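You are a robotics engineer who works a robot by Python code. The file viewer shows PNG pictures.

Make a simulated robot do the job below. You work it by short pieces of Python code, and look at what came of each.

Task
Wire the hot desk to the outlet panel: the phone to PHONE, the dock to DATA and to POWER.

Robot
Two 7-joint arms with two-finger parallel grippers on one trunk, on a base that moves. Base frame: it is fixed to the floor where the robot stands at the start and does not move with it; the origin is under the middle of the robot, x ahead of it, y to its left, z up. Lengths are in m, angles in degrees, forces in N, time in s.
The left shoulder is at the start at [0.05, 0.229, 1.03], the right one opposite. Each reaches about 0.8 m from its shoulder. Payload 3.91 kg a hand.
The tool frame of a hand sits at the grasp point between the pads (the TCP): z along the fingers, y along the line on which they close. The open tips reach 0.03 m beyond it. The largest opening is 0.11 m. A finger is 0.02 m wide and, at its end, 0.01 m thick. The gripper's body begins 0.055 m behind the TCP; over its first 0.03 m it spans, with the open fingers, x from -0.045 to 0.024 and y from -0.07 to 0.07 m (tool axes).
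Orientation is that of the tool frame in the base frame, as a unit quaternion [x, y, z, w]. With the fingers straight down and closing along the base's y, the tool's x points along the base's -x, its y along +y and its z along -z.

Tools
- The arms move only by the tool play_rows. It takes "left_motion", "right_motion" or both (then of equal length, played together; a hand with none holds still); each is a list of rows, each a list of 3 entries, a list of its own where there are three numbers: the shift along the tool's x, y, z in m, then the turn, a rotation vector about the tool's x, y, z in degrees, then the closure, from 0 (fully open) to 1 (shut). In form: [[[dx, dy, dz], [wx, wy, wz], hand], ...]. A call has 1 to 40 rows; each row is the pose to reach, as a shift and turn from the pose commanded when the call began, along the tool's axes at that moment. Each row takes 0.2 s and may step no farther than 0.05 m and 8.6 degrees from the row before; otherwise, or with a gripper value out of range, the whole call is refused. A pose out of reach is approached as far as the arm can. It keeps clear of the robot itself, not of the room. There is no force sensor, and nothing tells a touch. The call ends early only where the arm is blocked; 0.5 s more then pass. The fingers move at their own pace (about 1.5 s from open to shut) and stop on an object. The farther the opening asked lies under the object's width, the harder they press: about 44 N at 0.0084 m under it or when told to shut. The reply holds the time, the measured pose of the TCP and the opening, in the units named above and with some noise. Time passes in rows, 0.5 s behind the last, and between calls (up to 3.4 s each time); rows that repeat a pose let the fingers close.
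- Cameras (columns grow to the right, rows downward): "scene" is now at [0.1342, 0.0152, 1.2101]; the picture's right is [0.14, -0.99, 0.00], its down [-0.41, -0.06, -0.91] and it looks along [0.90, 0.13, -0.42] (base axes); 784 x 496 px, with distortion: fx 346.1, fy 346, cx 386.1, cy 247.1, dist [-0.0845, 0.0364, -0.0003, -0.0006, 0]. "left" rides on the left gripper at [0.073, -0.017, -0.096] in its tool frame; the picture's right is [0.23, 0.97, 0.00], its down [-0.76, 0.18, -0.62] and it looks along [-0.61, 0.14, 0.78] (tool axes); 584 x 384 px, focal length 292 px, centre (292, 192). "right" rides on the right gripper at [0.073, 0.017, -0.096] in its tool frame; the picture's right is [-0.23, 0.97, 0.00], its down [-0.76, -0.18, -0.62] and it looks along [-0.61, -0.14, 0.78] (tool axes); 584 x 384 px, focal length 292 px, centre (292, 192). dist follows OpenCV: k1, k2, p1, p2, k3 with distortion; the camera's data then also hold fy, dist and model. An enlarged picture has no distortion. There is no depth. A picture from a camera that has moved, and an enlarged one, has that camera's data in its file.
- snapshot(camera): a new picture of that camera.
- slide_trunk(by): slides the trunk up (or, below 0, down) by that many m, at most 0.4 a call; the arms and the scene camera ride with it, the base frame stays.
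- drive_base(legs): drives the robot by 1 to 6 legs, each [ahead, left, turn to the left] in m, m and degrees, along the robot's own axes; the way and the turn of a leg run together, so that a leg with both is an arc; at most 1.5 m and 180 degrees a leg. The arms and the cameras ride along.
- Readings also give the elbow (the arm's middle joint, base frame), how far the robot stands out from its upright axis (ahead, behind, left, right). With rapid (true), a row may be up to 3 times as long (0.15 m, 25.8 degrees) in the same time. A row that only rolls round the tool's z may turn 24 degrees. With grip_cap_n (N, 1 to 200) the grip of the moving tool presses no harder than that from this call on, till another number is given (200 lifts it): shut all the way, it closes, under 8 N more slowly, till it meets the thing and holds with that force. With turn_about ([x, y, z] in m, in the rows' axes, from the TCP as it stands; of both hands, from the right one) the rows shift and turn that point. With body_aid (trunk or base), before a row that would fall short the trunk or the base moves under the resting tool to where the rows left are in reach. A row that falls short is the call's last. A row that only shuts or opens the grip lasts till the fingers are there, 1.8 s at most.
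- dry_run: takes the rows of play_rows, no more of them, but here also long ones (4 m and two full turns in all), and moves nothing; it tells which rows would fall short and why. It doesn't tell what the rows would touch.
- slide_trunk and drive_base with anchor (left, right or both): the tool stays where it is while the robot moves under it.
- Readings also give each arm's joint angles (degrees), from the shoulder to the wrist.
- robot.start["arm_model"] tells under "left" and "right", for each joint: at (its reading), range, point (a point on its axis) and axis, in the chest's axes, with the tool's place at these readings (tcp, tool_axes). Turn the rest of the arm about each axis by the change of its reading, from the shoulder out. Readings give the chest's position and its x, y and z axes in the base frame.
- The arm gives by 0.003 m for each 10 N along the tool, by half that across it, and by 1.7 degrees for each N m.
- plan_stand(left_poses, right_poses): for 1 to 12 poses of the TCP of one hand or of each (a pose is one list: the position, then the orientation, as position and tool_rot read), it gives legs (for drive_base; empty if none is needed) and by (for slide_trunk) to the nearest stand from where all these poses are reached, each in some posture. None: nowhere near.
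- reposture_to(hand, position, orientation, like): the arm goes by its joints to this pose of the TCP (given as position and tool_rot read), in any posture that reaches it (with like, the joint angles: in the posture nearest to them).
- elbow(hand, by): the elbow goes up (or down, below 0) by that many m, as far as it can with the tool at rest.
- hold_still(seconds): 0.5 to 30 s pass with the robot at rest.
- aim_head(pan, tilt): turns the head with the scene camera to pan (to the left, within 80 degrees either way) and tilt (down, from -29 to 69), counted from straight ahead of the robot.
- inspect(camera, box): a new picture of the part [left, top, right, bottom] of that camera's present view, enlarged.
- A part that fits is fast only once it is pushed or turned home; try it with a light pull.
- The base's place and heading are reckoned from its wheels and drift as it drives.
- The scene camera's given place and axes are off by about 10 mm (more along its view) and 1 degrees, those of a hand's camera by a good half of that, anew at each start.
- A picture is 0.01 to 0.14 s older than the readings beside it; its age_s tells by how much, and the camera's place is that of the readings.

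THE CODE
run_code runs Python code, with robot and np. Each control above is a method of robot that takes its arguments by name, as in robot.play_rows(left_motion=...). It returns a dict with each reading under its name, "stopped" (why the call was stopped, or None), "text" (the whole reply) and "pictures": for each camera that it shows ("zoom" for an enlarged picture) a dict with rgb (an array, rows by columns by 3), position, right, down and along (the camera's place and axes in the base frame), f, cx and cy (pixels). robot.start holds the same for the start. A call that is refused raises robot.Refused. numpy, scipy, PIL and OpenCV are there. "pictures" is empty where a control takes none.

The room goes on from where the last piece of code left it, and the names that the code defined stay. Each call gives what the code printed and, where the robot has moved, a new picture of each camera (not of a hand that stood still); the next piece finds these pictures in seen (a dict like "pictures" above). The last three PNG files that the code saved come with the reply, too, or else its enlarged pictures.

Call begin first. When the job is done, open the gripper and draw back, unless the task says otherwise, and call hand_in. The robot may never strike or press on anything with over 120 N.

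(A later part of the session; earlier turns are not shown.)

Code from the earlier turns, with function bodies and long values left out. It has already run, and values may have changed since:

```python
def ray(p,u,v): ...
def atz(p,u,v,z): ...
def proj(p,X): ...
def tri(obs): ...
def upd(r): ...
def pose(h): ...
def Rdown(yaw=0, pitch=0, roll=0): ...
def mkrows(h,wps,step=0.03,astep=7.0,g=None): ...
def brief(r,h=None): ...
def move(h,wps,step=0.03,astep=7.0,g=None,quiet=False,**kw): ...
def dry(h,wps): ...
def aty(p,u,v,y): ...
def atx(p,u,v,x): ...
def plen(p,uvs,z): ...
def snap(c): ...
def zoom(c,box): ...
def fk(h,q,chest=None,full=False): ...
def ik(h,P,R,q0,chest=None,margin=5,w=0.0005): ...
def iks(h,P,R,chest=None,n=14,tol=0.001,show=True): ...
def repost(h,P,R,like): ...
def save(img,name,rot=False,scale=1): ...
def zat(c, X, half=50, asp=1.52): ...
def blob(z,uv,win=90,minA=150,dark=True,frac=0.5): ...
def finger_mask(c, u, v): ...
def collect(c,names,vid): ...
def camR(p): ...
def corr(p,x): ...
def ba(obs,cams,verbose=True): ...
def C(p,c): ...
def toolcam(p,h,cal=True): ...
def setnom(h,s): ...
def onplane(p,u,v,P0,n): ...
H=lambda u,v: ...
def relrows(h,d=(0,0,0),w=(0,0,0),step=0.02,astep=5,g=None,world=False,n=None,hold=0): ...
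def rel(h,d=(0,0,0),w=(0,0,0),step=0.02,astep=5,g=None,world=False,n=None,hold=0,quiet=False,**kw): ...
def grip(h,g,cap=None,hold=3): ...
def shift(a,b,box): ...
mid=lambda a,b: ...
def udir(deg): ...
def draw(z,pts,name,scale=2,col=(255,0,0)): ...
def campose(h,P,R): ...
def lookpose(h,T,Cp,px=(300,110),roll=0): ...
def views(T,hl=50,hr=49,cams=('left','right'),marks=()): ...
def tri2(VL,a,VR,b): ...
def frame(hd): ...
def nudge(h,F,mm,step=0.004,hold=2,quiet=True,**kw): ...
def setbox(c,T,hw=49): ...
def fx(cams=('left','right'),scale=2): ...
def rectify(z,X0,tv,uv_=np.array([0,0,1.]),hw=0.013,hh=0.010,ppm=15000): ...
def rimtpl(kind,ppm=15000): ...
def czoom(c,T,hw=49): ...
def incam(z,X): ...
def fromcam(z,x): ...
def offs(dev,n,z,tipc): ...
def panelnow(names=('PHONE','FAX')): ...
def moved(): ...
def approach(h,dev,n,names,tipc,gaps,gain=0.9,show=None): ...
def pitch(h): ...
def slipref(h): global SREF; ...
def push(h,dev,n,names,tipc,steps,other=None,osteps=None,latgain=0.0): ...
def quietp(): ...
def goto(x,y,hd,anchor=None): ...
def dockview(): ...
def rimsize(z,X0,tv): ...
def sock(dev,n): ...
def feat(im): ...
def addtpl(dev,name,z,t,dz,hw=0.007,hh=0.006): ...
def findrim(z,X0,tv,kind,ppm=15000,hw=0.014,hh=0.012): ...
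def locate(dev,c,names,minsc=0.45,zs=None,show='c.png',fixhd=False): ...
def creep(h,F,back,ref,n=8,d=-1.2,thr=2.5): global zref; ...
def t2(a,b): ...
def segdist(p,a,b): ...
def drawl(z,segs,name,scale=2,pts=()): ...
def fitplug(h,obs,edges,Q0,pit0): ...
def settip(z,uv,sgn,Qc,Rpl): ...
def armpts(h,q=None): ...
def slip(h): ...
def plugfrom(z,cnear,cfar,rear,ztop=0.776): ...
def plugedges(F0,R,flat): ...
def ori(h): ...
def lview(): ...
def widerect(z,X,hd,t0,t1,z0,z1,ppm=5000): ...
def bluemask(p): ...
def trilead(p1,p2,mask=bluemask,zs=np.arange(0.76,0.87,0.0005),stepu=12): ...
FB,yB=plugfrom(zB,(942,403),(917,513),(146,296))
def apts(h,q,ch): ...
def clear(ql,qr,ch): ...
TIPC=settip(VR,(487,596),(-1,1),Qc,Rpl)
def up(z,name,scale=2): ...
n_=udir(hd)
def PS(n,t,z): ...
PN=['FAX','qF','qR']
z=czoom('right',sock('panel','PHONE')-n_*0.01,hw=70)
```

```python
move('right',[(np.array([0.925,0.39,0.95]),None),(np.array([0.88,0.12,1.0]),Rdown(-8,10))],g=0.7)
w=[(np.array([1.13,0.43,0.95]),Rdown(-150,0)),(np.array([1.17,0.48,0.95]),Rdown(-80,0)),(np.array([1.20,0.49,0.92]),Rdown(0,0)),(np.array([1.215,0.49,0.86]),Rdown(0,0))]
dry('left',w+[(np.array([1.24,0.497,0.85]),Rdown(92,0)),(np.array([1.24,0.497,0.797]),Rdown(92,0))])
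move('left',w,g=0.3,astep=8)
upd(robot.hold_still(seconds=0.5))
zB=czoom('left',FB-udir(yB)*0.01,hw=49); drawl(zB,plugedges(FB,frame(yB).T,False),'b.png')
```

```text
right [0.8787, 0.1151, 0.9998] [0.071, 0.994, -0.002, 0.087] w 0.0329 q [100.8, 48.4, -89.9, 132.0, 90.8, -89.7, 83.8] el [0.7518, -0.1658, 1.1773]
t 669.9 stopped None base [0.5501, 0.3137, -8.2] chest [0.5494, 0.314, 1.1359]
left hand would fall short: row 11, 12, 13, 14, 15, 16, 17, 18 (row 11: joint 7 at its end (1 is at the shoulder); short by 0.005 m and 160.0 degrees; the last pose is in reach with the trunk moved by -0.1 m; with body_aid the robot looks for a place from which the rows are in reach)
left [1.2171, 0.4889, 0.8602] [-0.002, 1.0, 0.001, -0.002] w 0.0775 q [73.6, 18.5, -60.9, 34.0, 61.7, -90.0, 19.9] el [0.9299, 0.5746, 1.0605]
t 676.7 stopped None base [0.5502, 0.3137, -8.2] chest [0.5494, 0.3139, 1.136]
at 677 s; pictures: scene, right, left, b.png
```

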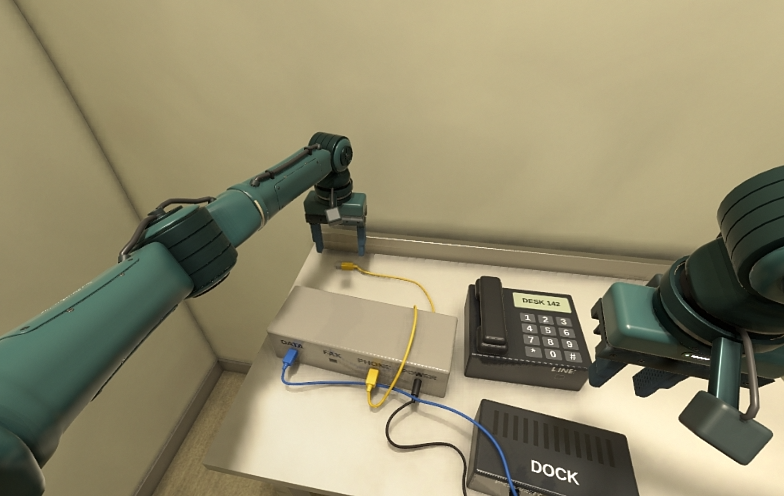

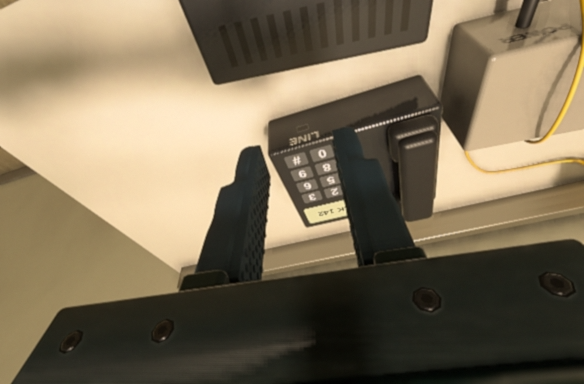

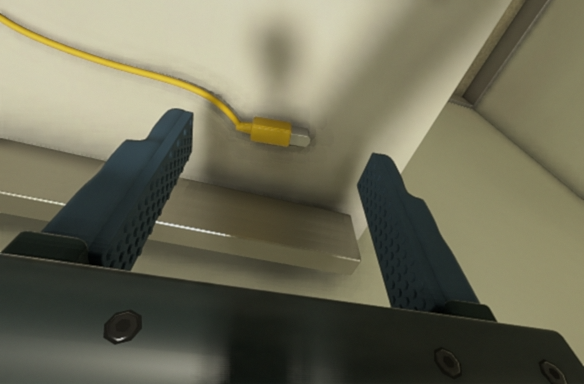

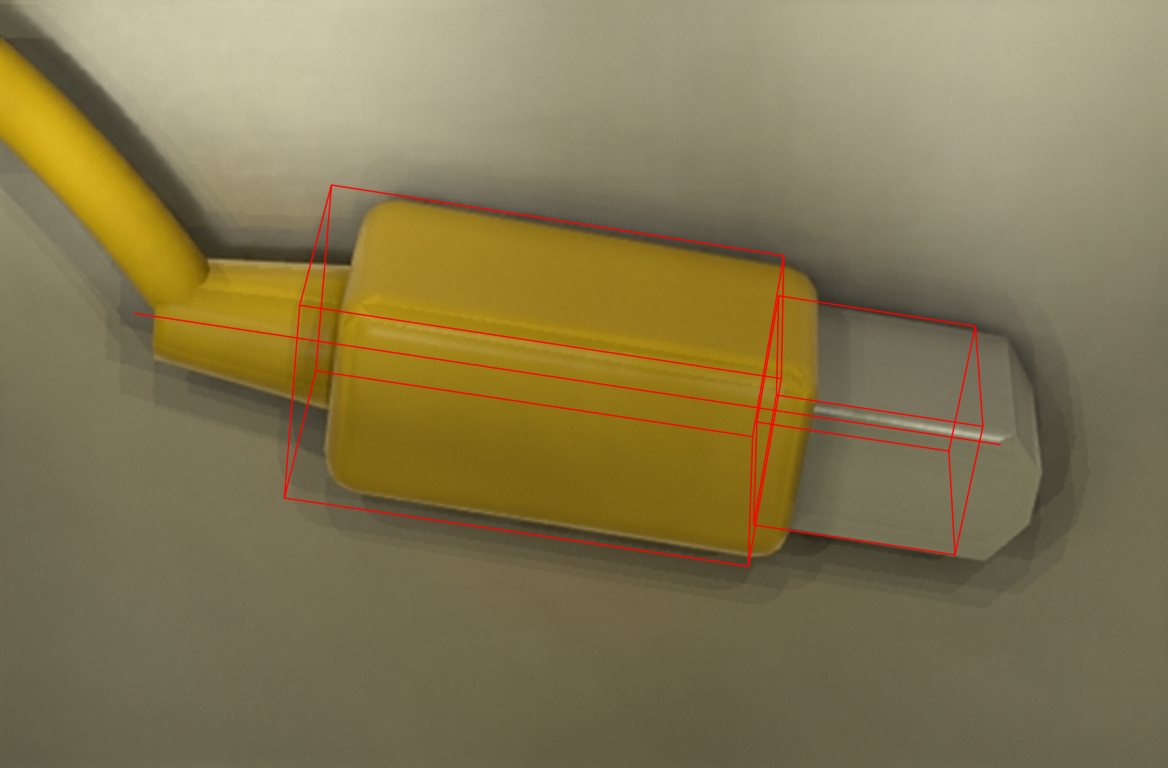

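```python
FB,yB=plugfrom(zB,(1012,438),(985,560),(157,318))
u=udir(yB); T=FB+0.0005*u
w=[(np.r_[T[:2],0.87],Rdown(yB/2,0)),(np.r_[T[:2],0.85],Rdown(yB,0)),(np.r_[T[:2],0.797],Rdown(yB,0))]
dry('left',w)
for st in [(0.55,0.3137,-8.2),(0.55,0.30,-16),(0.55,0.28,-18)]:
    q,e=ik('left',w[-1][0],w[-1][1],[68,30,-70,40,70,-80,110],[st[0],st[1],1.13,st[2]]); print(st,q.round(0),round(e,4))
```

```text
F0 [1.239  0.4984 0.77  ] yaw 94.29043465961153 len 0.046762970577567696
left hand would fall short: row 5, 6, 7 (row 5: joint 4 at its end (1 is at the shoulder); short by 0.003 m and 4.0 degrees; the last pose is in reach with the trunk moved by -0.1 m; with body_aid the robot looks for a place from which the rows are in reach)
(0.55, 0.3137, -8.2) [ 76.   8. -83.   8.  83. -75. 101.] 0.0096
(0.55, 0.3, -16) [ 71.  31. -73.  34.  75. -80. 112.] 0.0
(0.55, 0.28, -18) [ 70.  38. -74.  39.  78. -79. 113.] 0.0
at 677 s; pictures: scene
```

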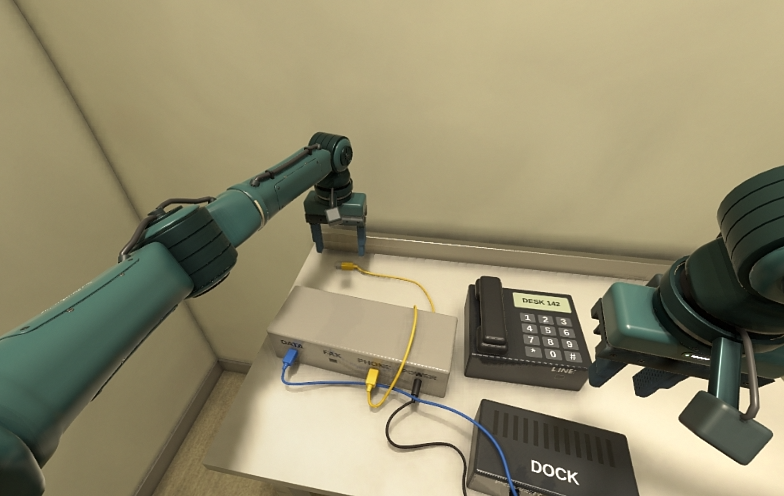

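```python
move('left',[(np.array([1.19,0.52,0.95]),Rdown(5,0)),(np.array([1.13,0.58,0.97]),Rdown(10,0))])
goto(0.55,0.25,-18)
upd(robot.aim_head(pan=25,tilt=42))
move('left',[(np.r_[1.225,0.49,0.93],Rdown(0,0)),(np.r_[1.225,0.49,0.86],Rdown(0,0))])
upd(robot.hold_still(seconds=0.5))
zB=czoom('left',FB-udir(yB)*0.01,hw=49); drawl(zB,plugedges(FB,frame(yB).T,False),'b.png')
```

```text
left [1.1262, 0.579, 0.9683] [-0.088, 0.996, -0.001, 0.0] w 0.0775 q [71.6, 47.5, -55.0, 78.5, 73.1, -107.5, 42.8] el [0.8738, 0.7184, 1.0722]
t 679.0 stopped None base [0.5502, 0.3137, -8.2] chest [0.5482, 0.3132, 1.1324]
left [1.1643, 0.4116, 0.9694] [-0.001, 1.0, -0.001, -0.002] w 0.0775 q [71.7, 47.3, -55.1, 78.2, 73.1, -107.6, 42.7] el [0.9399, 0.5938, 1.0749]
right [0.839, -0.0013, 0.9996] [0.159, 0.983, -0.013, 0.086] w 0.0329 q [101.1, 48.1, -89.7, 131.6, 91.2, -90.2, 83.8] el [0.6678, -0.2553, 1.175]
t 680.5 stopped None base [0.5503, 0.251, -18.2] chest [0.5499, 0.251, 1.1325]
left [1.2264, 0.4925, 0.8609] [-0.001, 1.0, 0.0, 0.002] w 0.0775 q [65.9, 44.4, -56.1, 52.5, 66.6, -91.9, 20.7] el [0.9371, 0.5816, 1.046]
t 684.2 stopped None base [0.5503, 0.2507, -18.2] chest [0.5499, 0.251, 1.1325]
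at 685 s; pictures: scene, right, left, b.png
```

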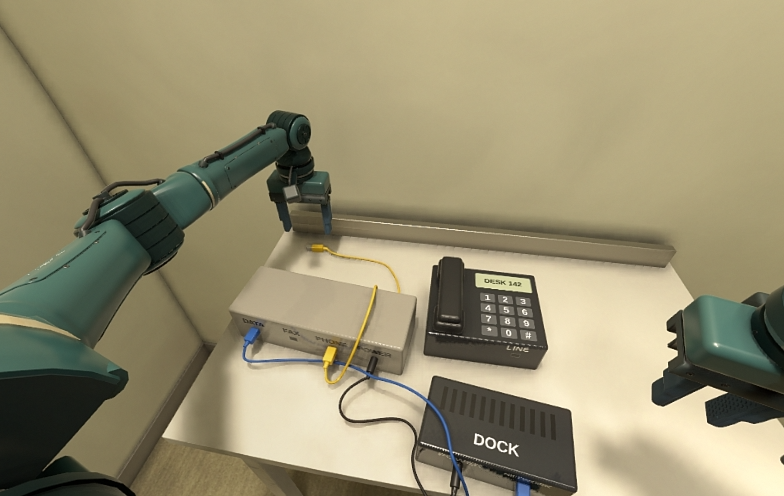

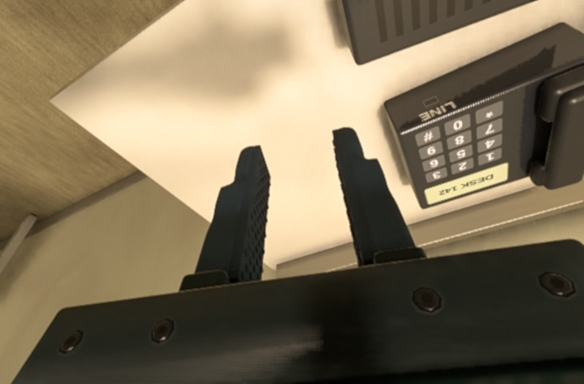

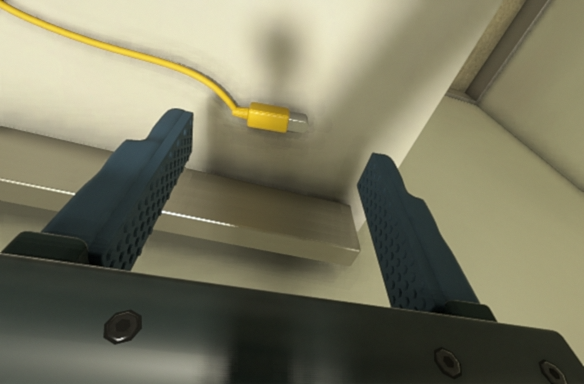

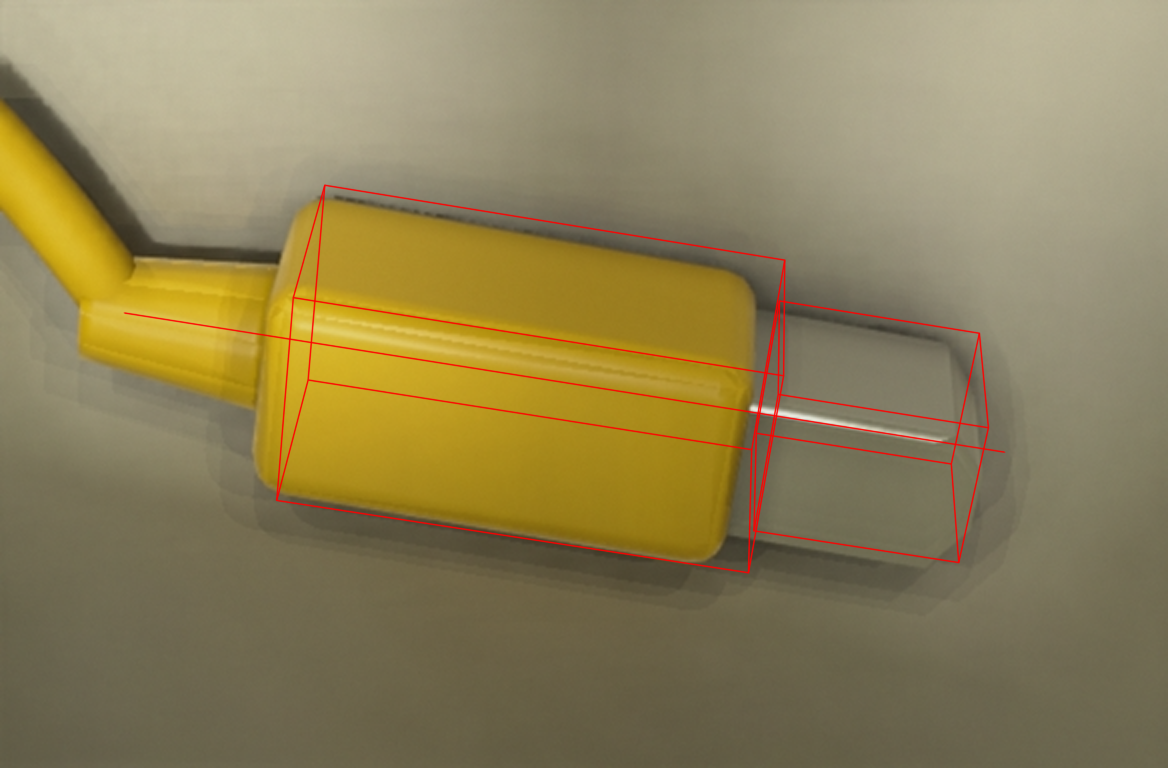

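```python
FB,yB=plugfrom(zB,(955,440),(925,567),(84,313))
zw=C(zoom('left',[400,0,584,160]),'left'); zr=C(zoom('left',[250,160,420,290]),'left')
draw(zw,[],'a.png'); draw(zr,[],'b.png')
```

```text
F0 [1.2398 0.4968 0.77  ] yaw 93.78537752785738 len 0.04675526754496548
at 685 s; pictures: a.png, b.png
```

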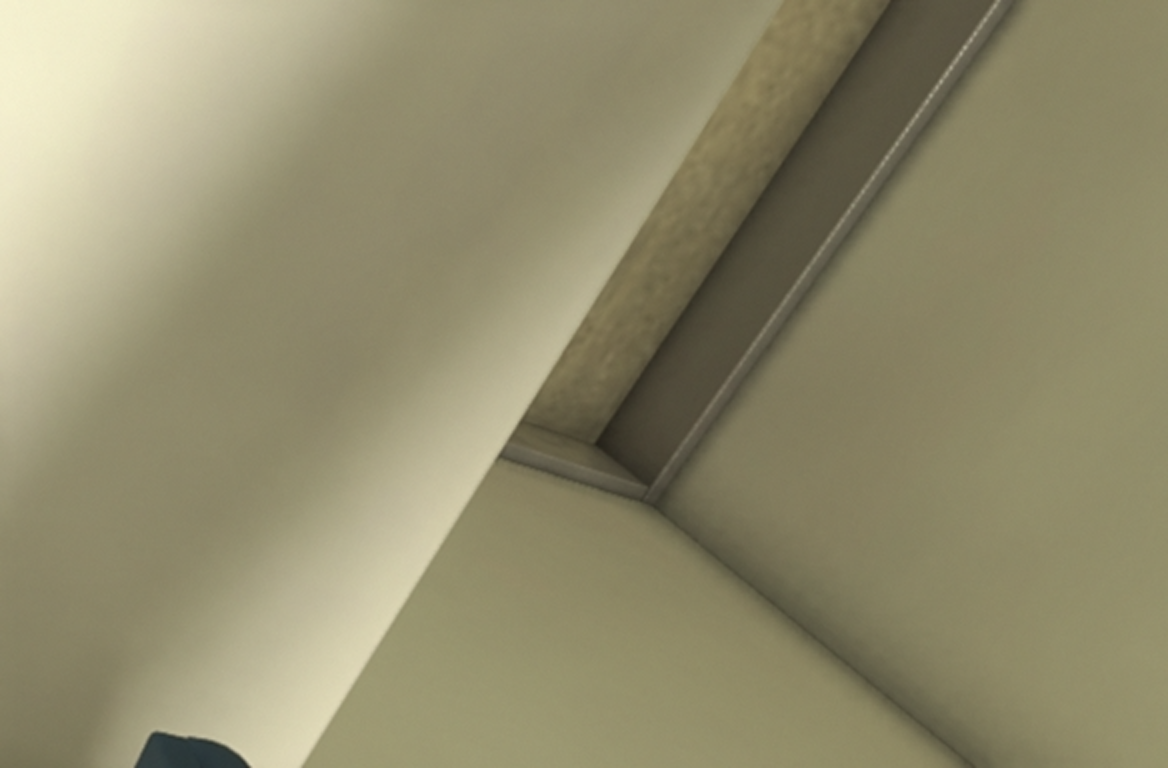

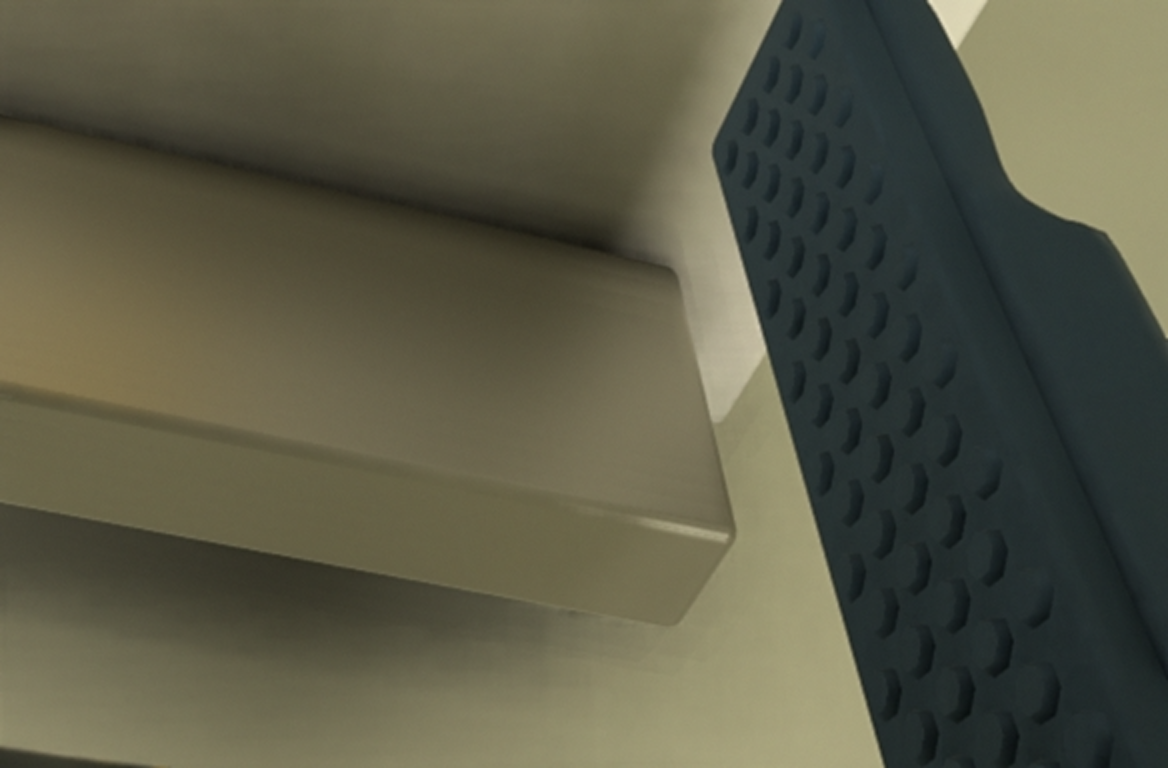

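```python
print('floor corner',atz(zw,*H(596,443),0),atz(zw,*H(525,420),0),atz(zw,*H(890,0),0))
a=atz(zr,*H(672,266),0.763); print('rail foot',a,atz(zr,*H(0,115),0.763))
print('desk corner',atz(zr,*H(718,424),0.763))
top=aty(zr,*H(735,533),a[1]); print('rail top front',top,'rail top back',atz(zr,*H(678,626),top[2]),atz(zr,*H(0,503),top[2]))
```

```text
floor corner [1.3591 1.106  0.    ] [1.3568 1.0505 0.    ] [1.0967 1.1159 0.    ]
rail foot [1.3042 0.5652 0.763 ] [1.3007 0.4696 0.763 ]
desk corner [1.3329 0.5837 0.763 ]
rail top front [1.3037 0.5652 0.8117] rail top back [1.3222 0.5651 0.8117] [1.3196 0.4794 0.8117]
at 685 s; pictures: none, as the robot has not moved
```

```python
u=udir(yB); T=FB+0.0005*u
w=[(np.r_[T[:2],0.87],Rdown(yB/2,0)),(np.r_[T[:2],0.85],Rdown(yB,0)),(np.r_[T[:2],0.797],Rdown(yB,0))]
dry('left',w)
move('left',w[:2],g=0.77,astep=8)
move('left',[(np.r_[T[:2],0.812],Rdown(yB,0))],step=0.012)
move('left',[(np.r_[T[:2],0.798],Rdown(yB,0))],step=0.006)
upd(robot.hold_still(seconds=0.5))
z=czoom('left',FB-0.005*u,hw=60); drawl(z,plugedges(FB,frame(yB).T,False),'a.png')
P,R=pose('left'); print(frame(yB)@(P-FB)*1000)
```

```text
every row is in reach
left [1.2383, 0.4963, 0.8486] [0.731, -0.682, -0.004, 0.001] w 0.0253 q [65.5, 39.9, -51.2, 44.0, 61.2, -91.7, 109.4] el [0.9456, 0.5599, 1.0444]
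t 687.5 stopped None base [0.5502, 0.2507, -18.2] chest [0.5499, 0.2509, 1.1326]
left [1.2398, 0.4966, 0.8111] [0.73, -0.683, -0.001, -0.001] w 0.0253 q [63.1, 37.6, -51.0, 39.4, 60.1, -86.6, 107.3] el [0.9455, 0.5502, 1.0294]
t 688.7 stopped None base [0.5503, 0.2508, -18.2] chest [0.5501, 0.2509, 1.1326]
left [1.2398, 0.4949, 0.8001] [0.731, -0.683, 0.002, 0.0] w 0.0253 q [62.4, 36.9, -50.7, 37.5, 60.2, -85.0, 106.2] el [0.9472, 0.5428, 1.0267]
t 689.6 stopped None base [0.5503, 0.2507, -18.2] chest [0.55, 0.2509, 1.1326]
[-1.9463  0.2384 30.1   ]
at 690 s; pictures: scene, left, a.png
```

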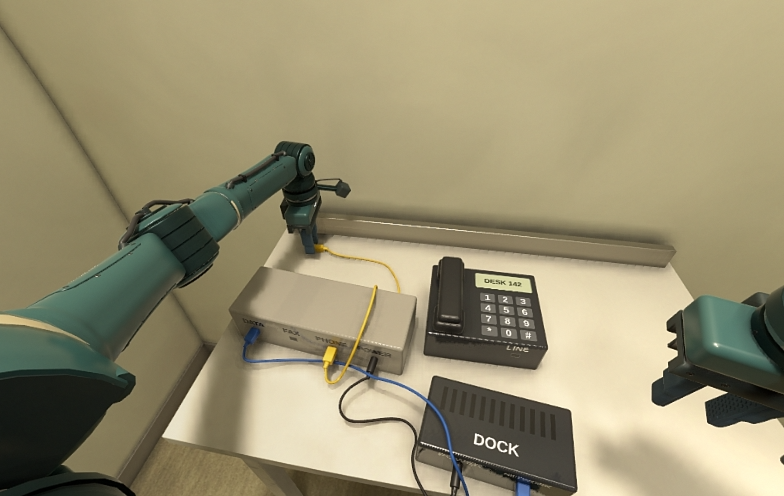

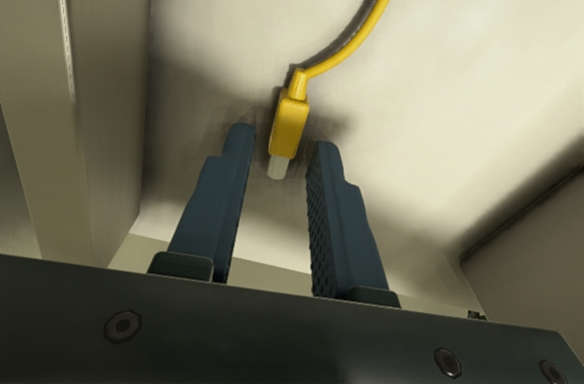

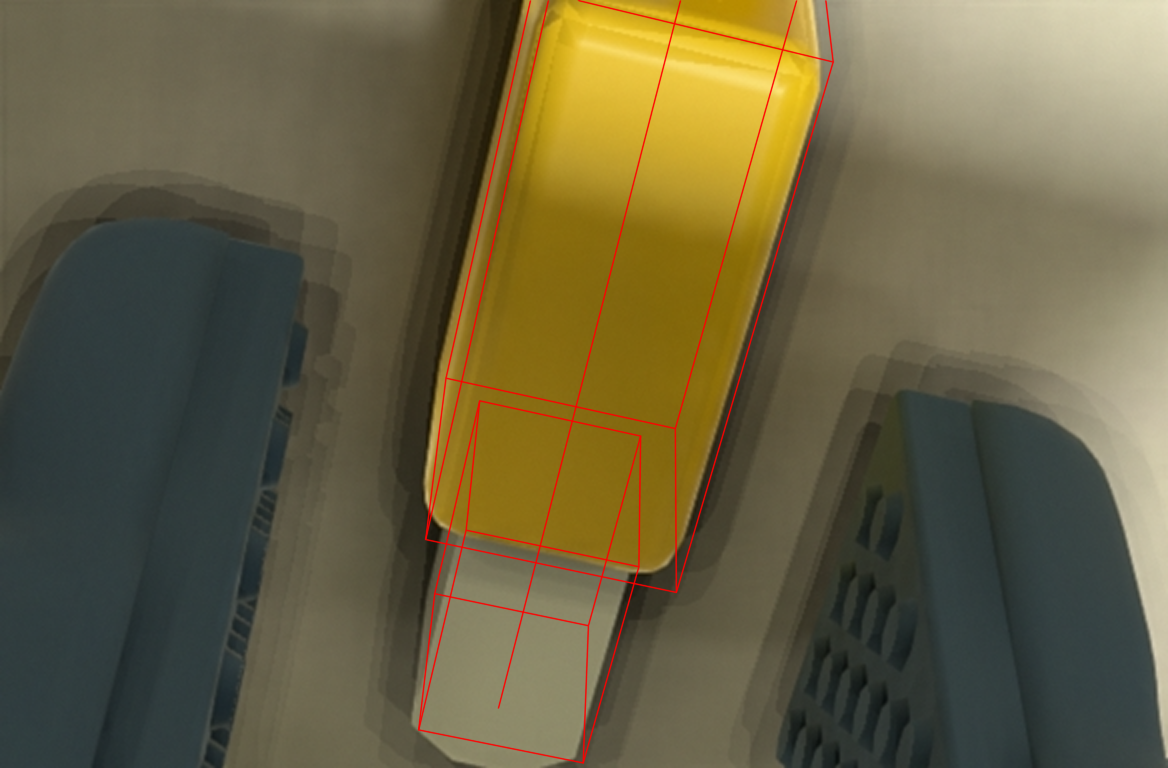

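```python
nudge('left',frame(yB),[1.8,0,-3.0],step=0.002)
P,R=pose('left'); print(frame(yB)@(P-FB)*1000)
grip('left',1.0,cap=200,hold=4)
rel('left',[-0.003,0,0.03],world=True,step=0.01)
upd(robot.hold_still(seconds=0.5))
P,R=pose('left'); Fh=P+R.apply([0,0,0.027])
z=czoom('left',Fh-0.005*u,hw=60); drawl(z,plugedges(Fh,frame(yB).T,False),'a.png')
```

```text
[ 3.9738  0.3478 26.7   ]
left [1.2392, 0.5007, 0.7967] [0.73, -0.684, 0.003, 0.001] w 0.0106 q [62.1, 37.0, -50.7, 37.2, 60.2, -84.6, 105.8] el [0.9425, 0.5466, 1.0234]
t 692.6 stopped None base [0.5503, 0.2507, -18.2] chest [0.55, 0.2509, 1.1326]
left [1.2371, 0.4989, 0.8246] [0.731, -0.682, 0.003, 0.002] w 0.0106 q [62.8, 39.6, -49.8, 43.2, 60.4, -88.8, 108.5] el [0.9446, 0.5596, 1.0284]
t 693.9 stopped None base [0.5502, 0.2507, -18.2] chest [0.55, 0.251, 1.1326]
at 694 s; pictures: scene, left, a.png
```

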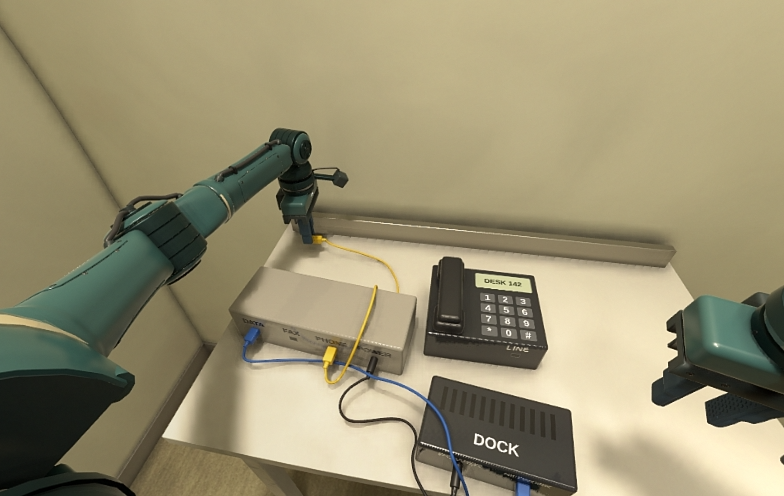

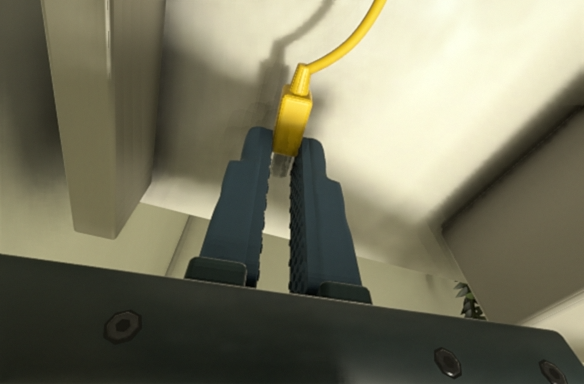

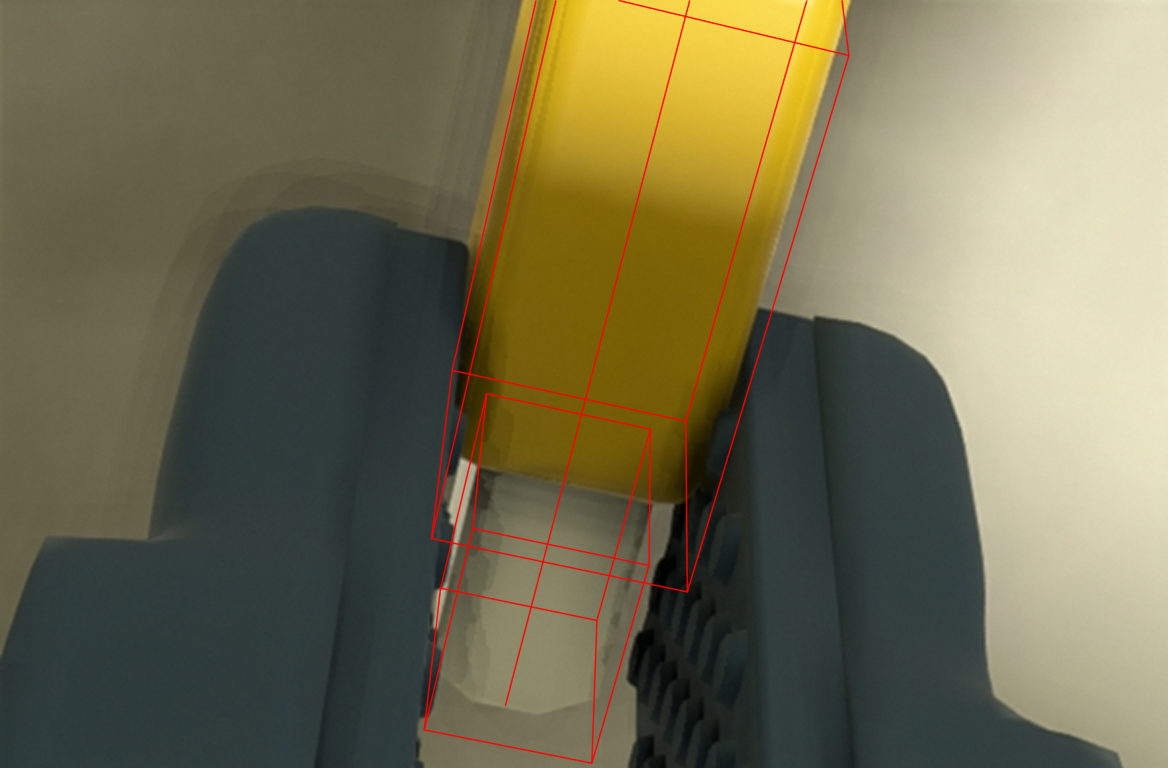

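```python
w=[(np.array([1.22,0.50,0.90]),Rdown(yB,0)),(np.array([1.19,0.52,1.0]),Rdown(75,0)),(np.array([1.10,0.54,1.08]),Rdown(40,5)),(np.array([1.0,0.50,1.10]),Rdown(10,12))]
dry('left',w); move('left',w,step=0.018)
```

```text
every row is in reach
left [0.9978, 0.5007, 1.1038] [-0.086, 0.991, 0.01, 0.104] w 0.0106 q [84.5, 80.8, -52.1, 122.3, 95.4, -113.5, 68.1] el [0.8257, 0.7211, 1.1467]
t 699.7 stopped None base [0.5502, 0.2507, -18.2] chest [0.5499, 0.252, 1.1393]
at 700 s; pictures: scene, left
```

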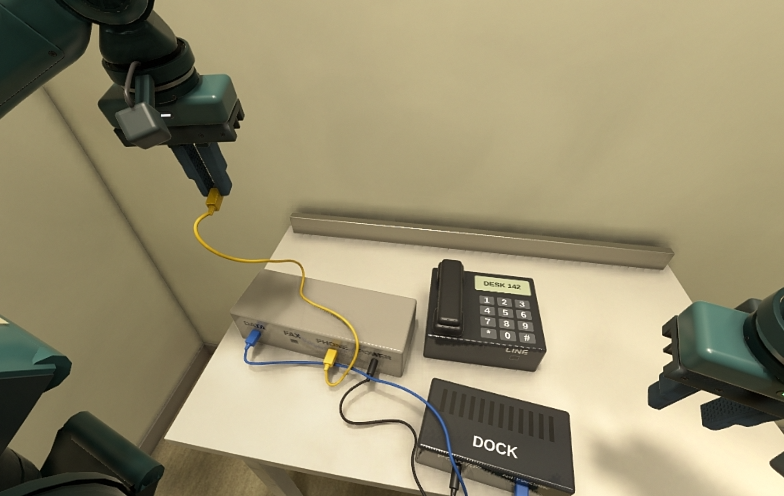

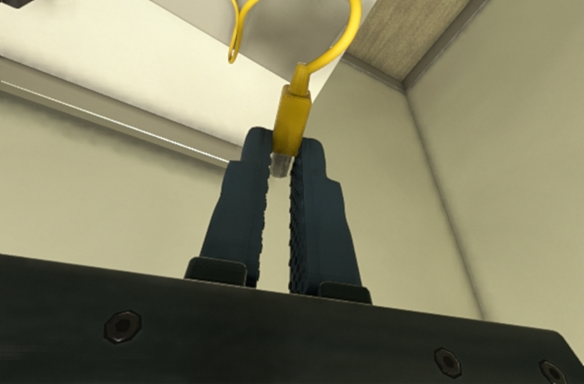

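```python
hh=-15; uh=udir(hh); Hp=np.array([0.95,0.24,1.02])
RL=Rdown(hh,0,-90); PL=Hp+uh*0.004-RL.apply([0,0,0.028])
w=[(np.array([0.95,0.40,1.09]),Rdown(-5,8,-10)),(np.array([0.955,0.30,1.05]),Rdown(hh,0,-40))]
dry('left',w+[(PL+[0,0,-0.005],Rdown(hh,0,-70)),(PL,RL)]); move('left',w,step=0.018)
RR=Rdown(hh,10); PR=Hp-uh*0.0225-RR.apply([0,0,0.022]); dry('right',[(PR+[-0.006,0,0.025],RR)])
```

```text
every row is in reach
left [0.955, 0.3017, 1.0481] [0.124, 0.931, -0.34, -0.045] w 0.0106 q [65.0, 67.5, -50.6, 123.1, 113.1, -75.0, 56.3] el [0.8747, 0.6807, 1.0985]
t 703.0 stopped None base [0.5502, 0.2508, -18.2] chest [0.5497, 0.2513, 1.1441]
every row is in reach
at 703 s; pictures: scene, left
```

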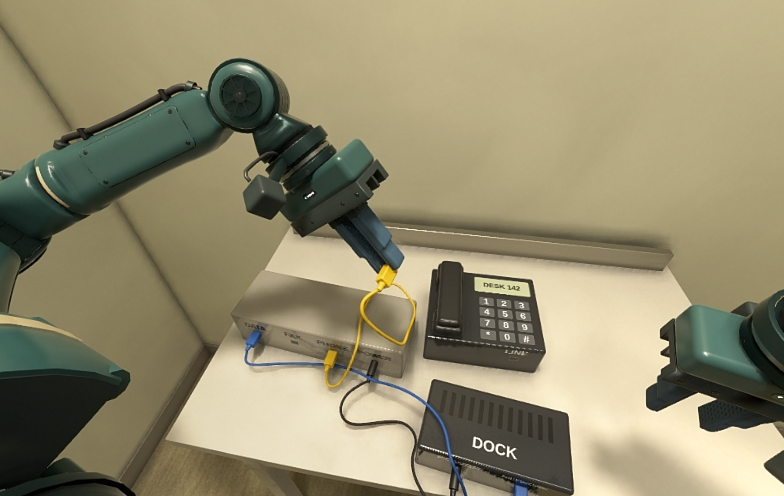

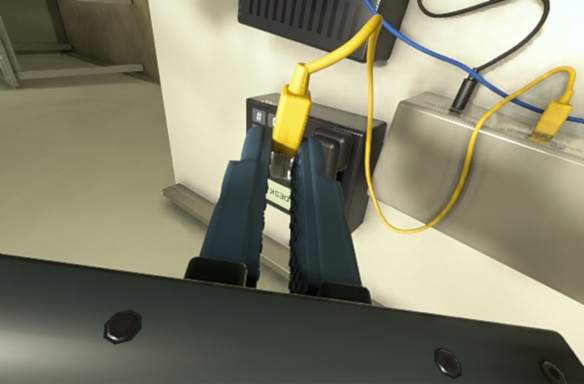

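```python
hh=-15; uh=udir(hh); Hp=np.array([0.95,0.275,1.025])
RL=Rdown(hh,0,-90); PL=Hp+uh*0.004-RL.apply([0,0,0.028])
RR=Rdown(hh,10); PR=Hp-uh*0.0225-RR.apply([0,0,0.022])
wl=[(PL+[0,0,-0.003],Rdown(hh,0,-70)),(PL,RL)]; wr=[(PR+[-0.02,-0.08,0.03],RR),(PR+[-0.006,0,0.025],RR)]
r1=dry('left',wl); r2=dry('right',wr)
if 'every row' in r1['text'] and 'every row' in r2['text']:
    move('left',wl,step=0.02,astep=6)
    move('right',wr,g=0.7,step=0.02)
    upd(robot.hold_still(seconds=0.5))
    Pl,Rl=pose('left'); Fh=Pl+Rl.apply([0,0,0.027])-uh*0.004; print(Fh,ori('left'))
    VL,VR=views(Fh-uh*0.025,hl=70,hr=60,marks=[Fh-uh*0.0365])
```

```text
every row is in reach
every row is in reach
left [0.9618, 0.2997, 1.0243] [0.091, 0.703, -0.7, -0.09] w 0.0106 q [22.7, 71.0, -34.9, 114.7, 161.1, -52.3, -2.9] el [0.8117, 0.7123, 1.0425]
t 705.3 stopped None base [0.5503, 0.2507, -18.2] chest [0.5483, 0.2503, 1.1397]
right [0.9206, 0.2815, 1.0732] [0.13, 0.988, -0.013, 0.086] w 0.0329 q [109.0, -10.0, -84.7, 87.2, 98.6, -93.7, 94.8] el [0.8245, -0.0028, 1.2371]
t 709.2 stopped None base [0.5503, 0.2508, -18.2] chest [0.5484, 0.2504, 1.1396]
[0.9511 0.2748 1.024 ] yaw -14.70 roll -89.74 pitch 0.05
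at 710 s; pictures: scene, right, left, a.png, b.png
```

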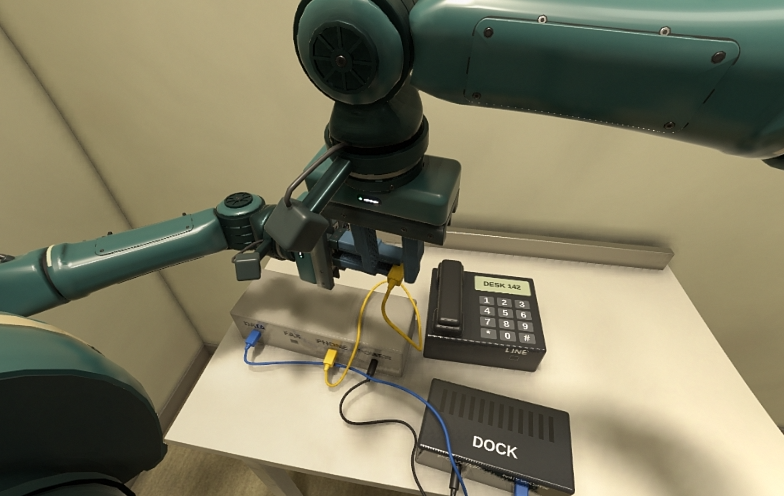

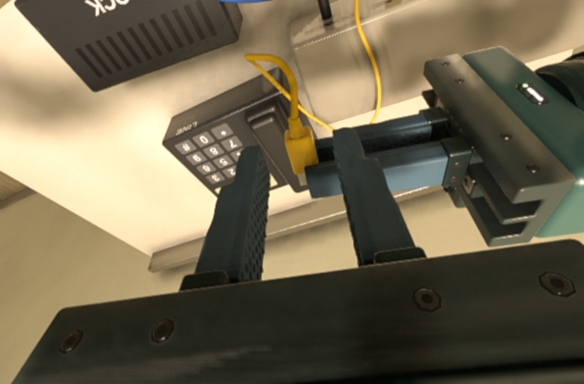

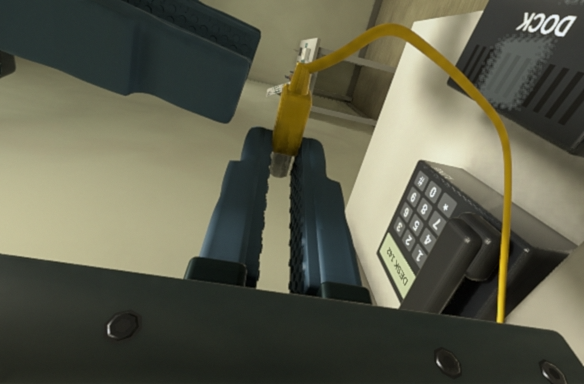

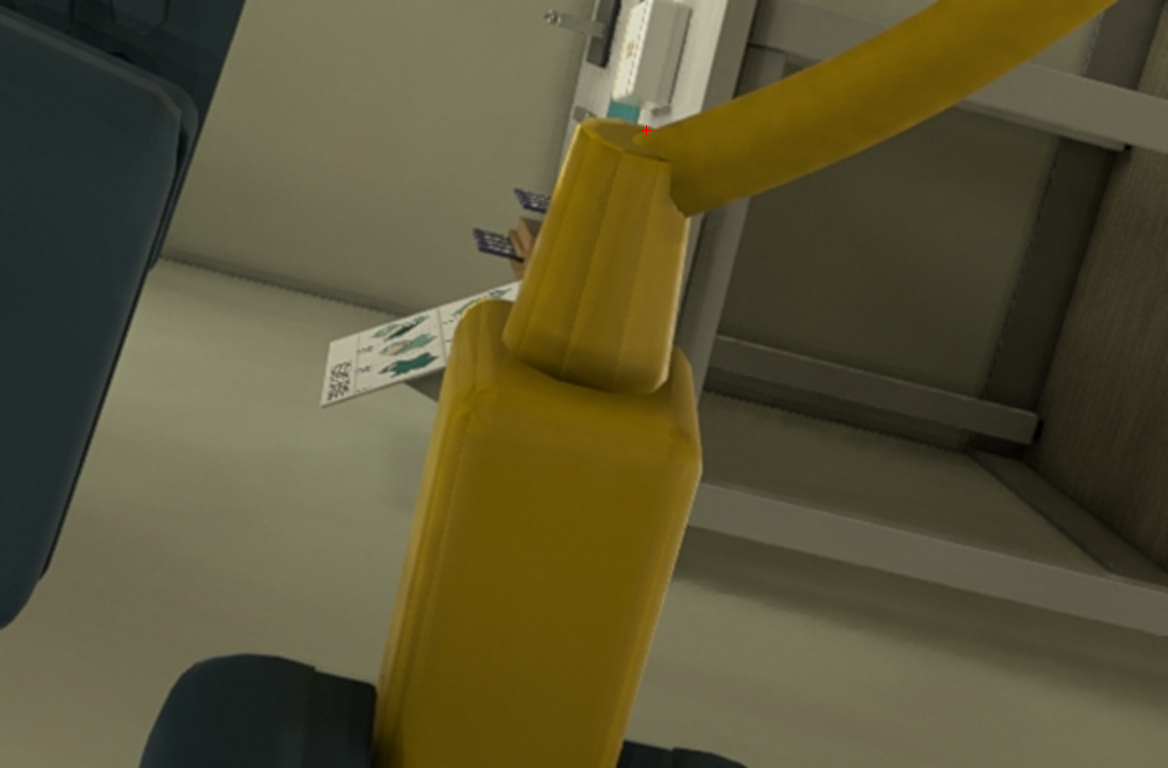

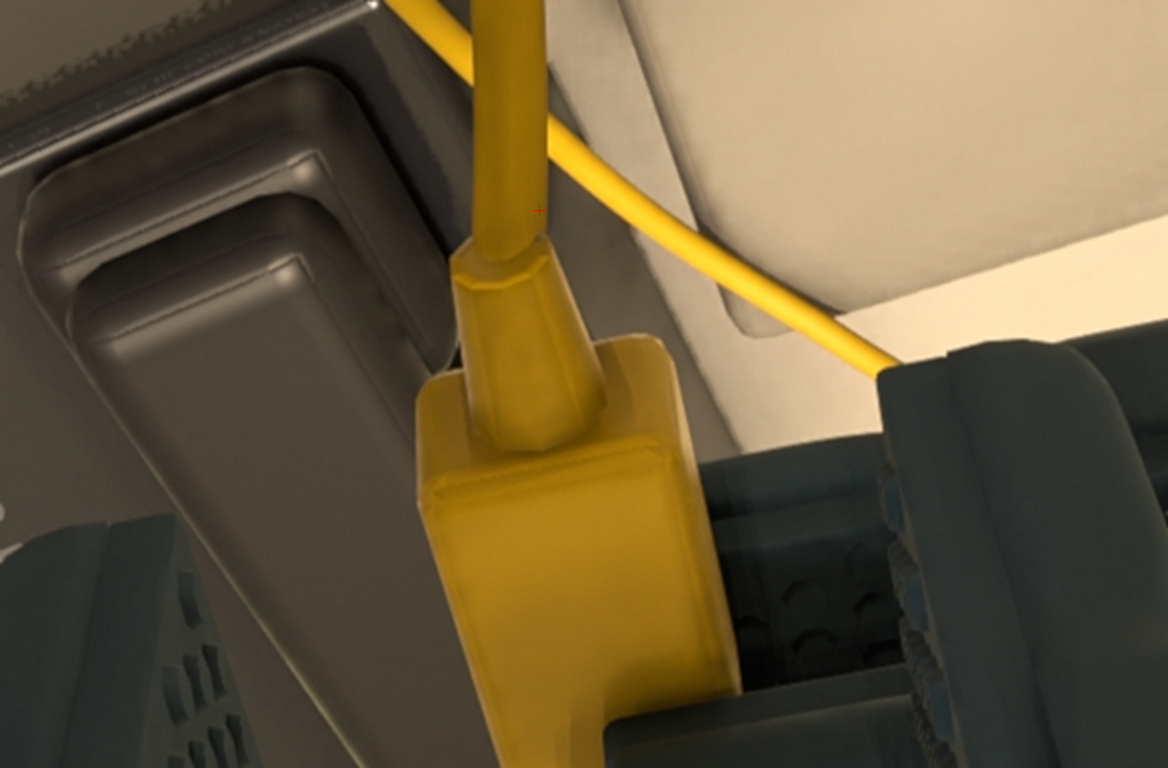

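```python
E,res=tri2(VL,(635,140),VR,(502,255)); Fh_=frame(hh); print(E,res, Fh_@(E-Fh)*1000)
Tq=E+uh*0.0095+[0,0,0.0235]
print('target',Tq,'front corner vs left rear edge', (Tq+uh*0.015-(Pl-uh*0.010))@uh*1000, 'now',Fh_@(pose('right')[0]-Tq)*1000)
move('right',[(Tq+[0,0,0.012]-uh*0.002,RR)],step=0.006)
upd(robot.hold_still(seconds=0.5))
e=Fh_@(pose('right')[0]-Tq)*1000; print(e)
nudge('right',Fh_,[-e[0]-1.0,-e[1]*0.8,-e[2]],step=0.003)
VL,VR=views(Fh-uh*0.022,hl=75,hr=60,marks=[E])
print(Fh_@(pose('right')[0]-Tq)*1000, Fh_@(pose('left')[0]-Pl)*1000, ori('left'),ori('right'))
```

```text
[0.9167 0.2815 1.0243] [0.00044053827440603514, 0.00044053827440625957] [-34.9739  -2.4957   0.322 ]
target [0.9258 0.279  1.0478] front corner vs left rear edge -4.333514941027723 now [-5.7262  1.1553 25.3964]
right [0.9229, 0.2803, 1.0589] [0.13, 0.988, -0.012, 0.087] w 0.0329 q [107.5, -9.6, -86.0, 88.1, 97.2, -92.5, 95.1] el [0.8213, -0.0035, 1.2312]
t 710.7 stopped None base [0.5503, 0.2507, -18.2] chest [0.5484, 0.2504, 1.1396]
[-3.2647  0.469  10.7964]
[-0.886  -1.0677  0.0964] [ 0.   0.  -0.1] yaw -14.70 roll -89.74 pitch 0.05 yaw -14.99 roll -0.06 pitch 10.07
at 713 s; pictures: scene, right, a.png, b.png
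```

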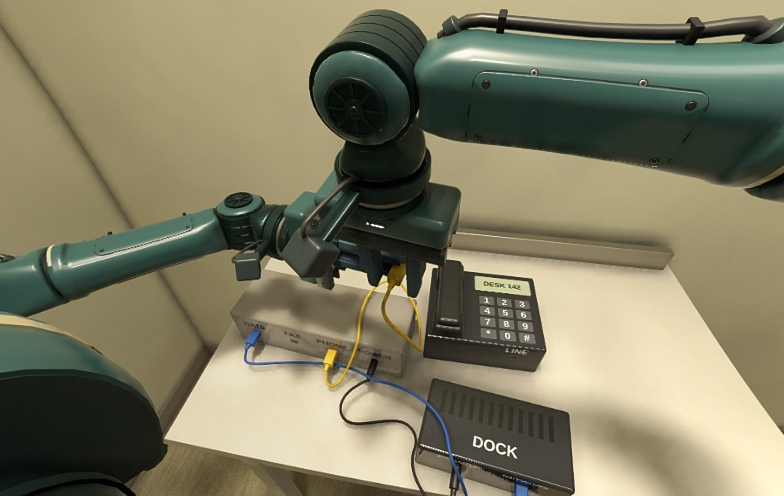

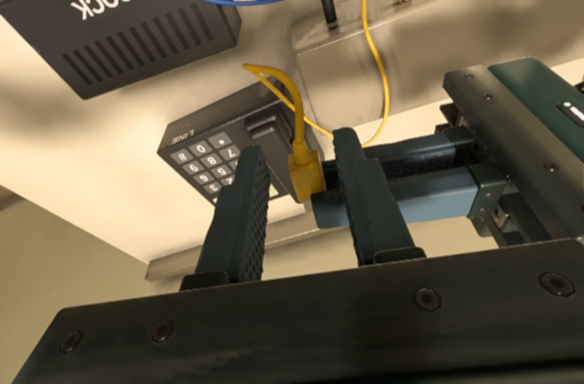

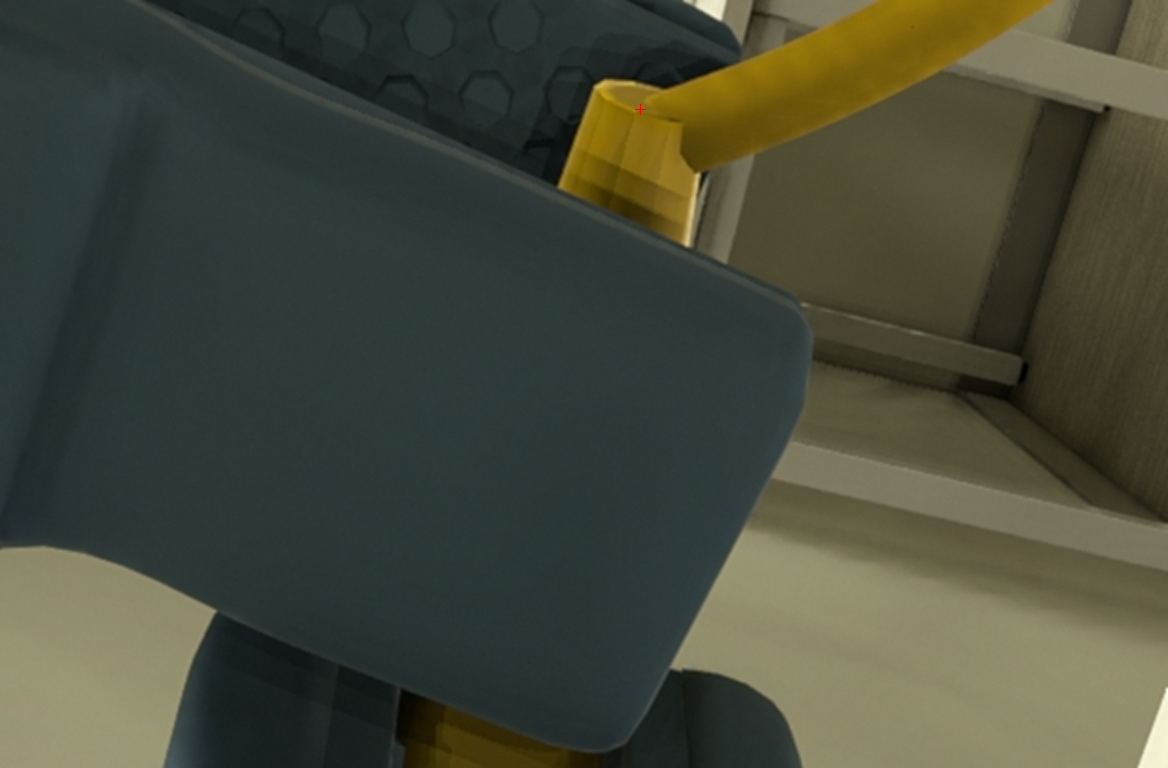

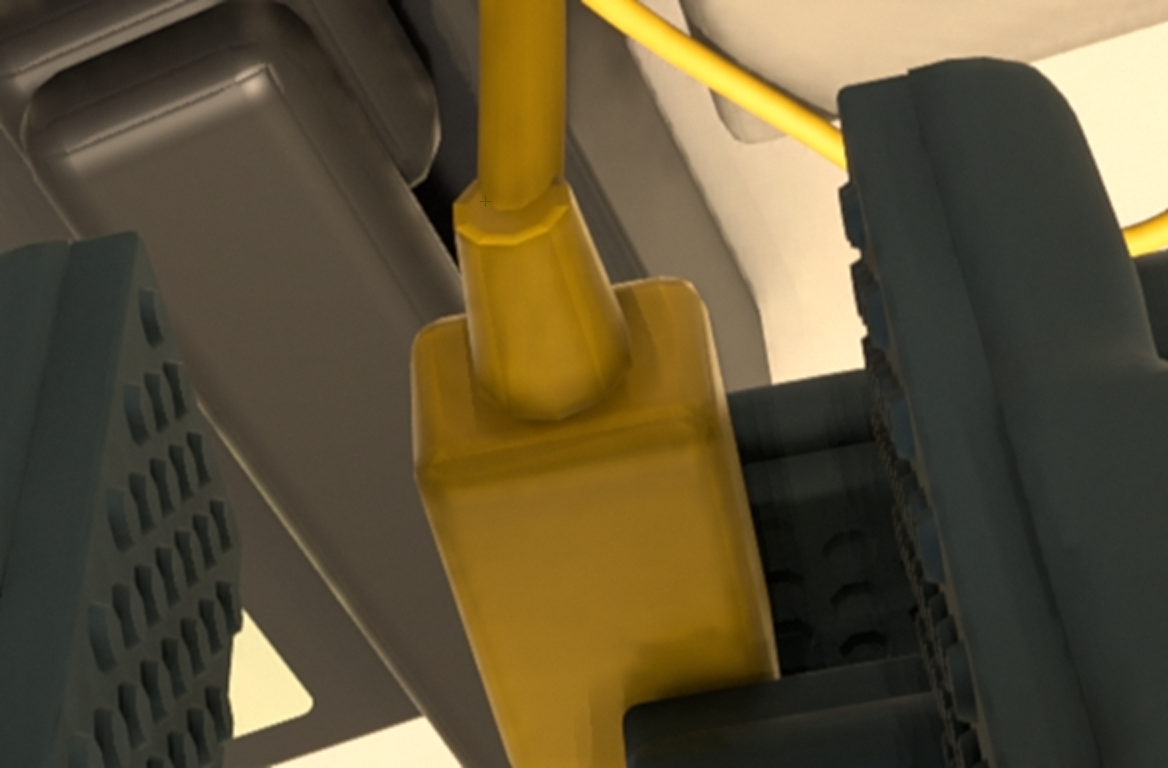

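```python
nudge('right',Fh_,[1.0,1.8,-0.8])
print(Fh_@(pose('right')[0]-Tq)*1000)
grip('right',1.0,cap=200,hold=4)
grip('left',0.7,hold=3)
rel('left',udir(hh+90)*0.06,world=True,step=0.015)
upd(robot.hold_still(seconds=0.5))
Pr,Rr=pose('right'); Tq=Pr+uh*0.0385+[0,0,-0.0235]
VL,VR=views(Tq-uh*0.008,hl=49,hr=49,marks=[Tq])
```

```text
[-1.0671 -0.3916  0.3964]
right [0.9247, 0.2789, 1.0482] [0.13, 0.988, -0.012, 0.087] w 0.0139 q [106.3, -9.8, -87.2, 88.2, 96.0, -91.5, 95.1] el [0.8254, -0.0039, 1.2245]
t 714.8 stopped None base [0.5503, 0.2507, -18.2] chest [0.5484, 0.2503, 1.1396]
left [0.9618, 0.2998, 1.0241] [0.091, 0.703, -0.7, -0.09] w 0.0328 q [22.7, 71.0, -34.9, 114.7, 161.1, -52.4, -2.9] el [0.815, 0.7117, 1.044]
t 716.2 stopped None base [0.5503, 0.2507, -18.2] chest [0.5484, 0.2503, 1.1396]
left [0.9771, 0.3573, 1.0252] [0.091, 0.703, -0.7, -0.091] w 0.0328 q [8.3, 74.7, -18.9, 109.5, 164.2, -63.0, -4.8] el [0.7893, 0.7275, 1.0515]
t 717.7 stopped None base [0.5502, 0.2507, -18.2] chest [0.5495, 0.2518, 1.1388]
at 718 s; pictures: scene, right, left, a.png, b.png
```

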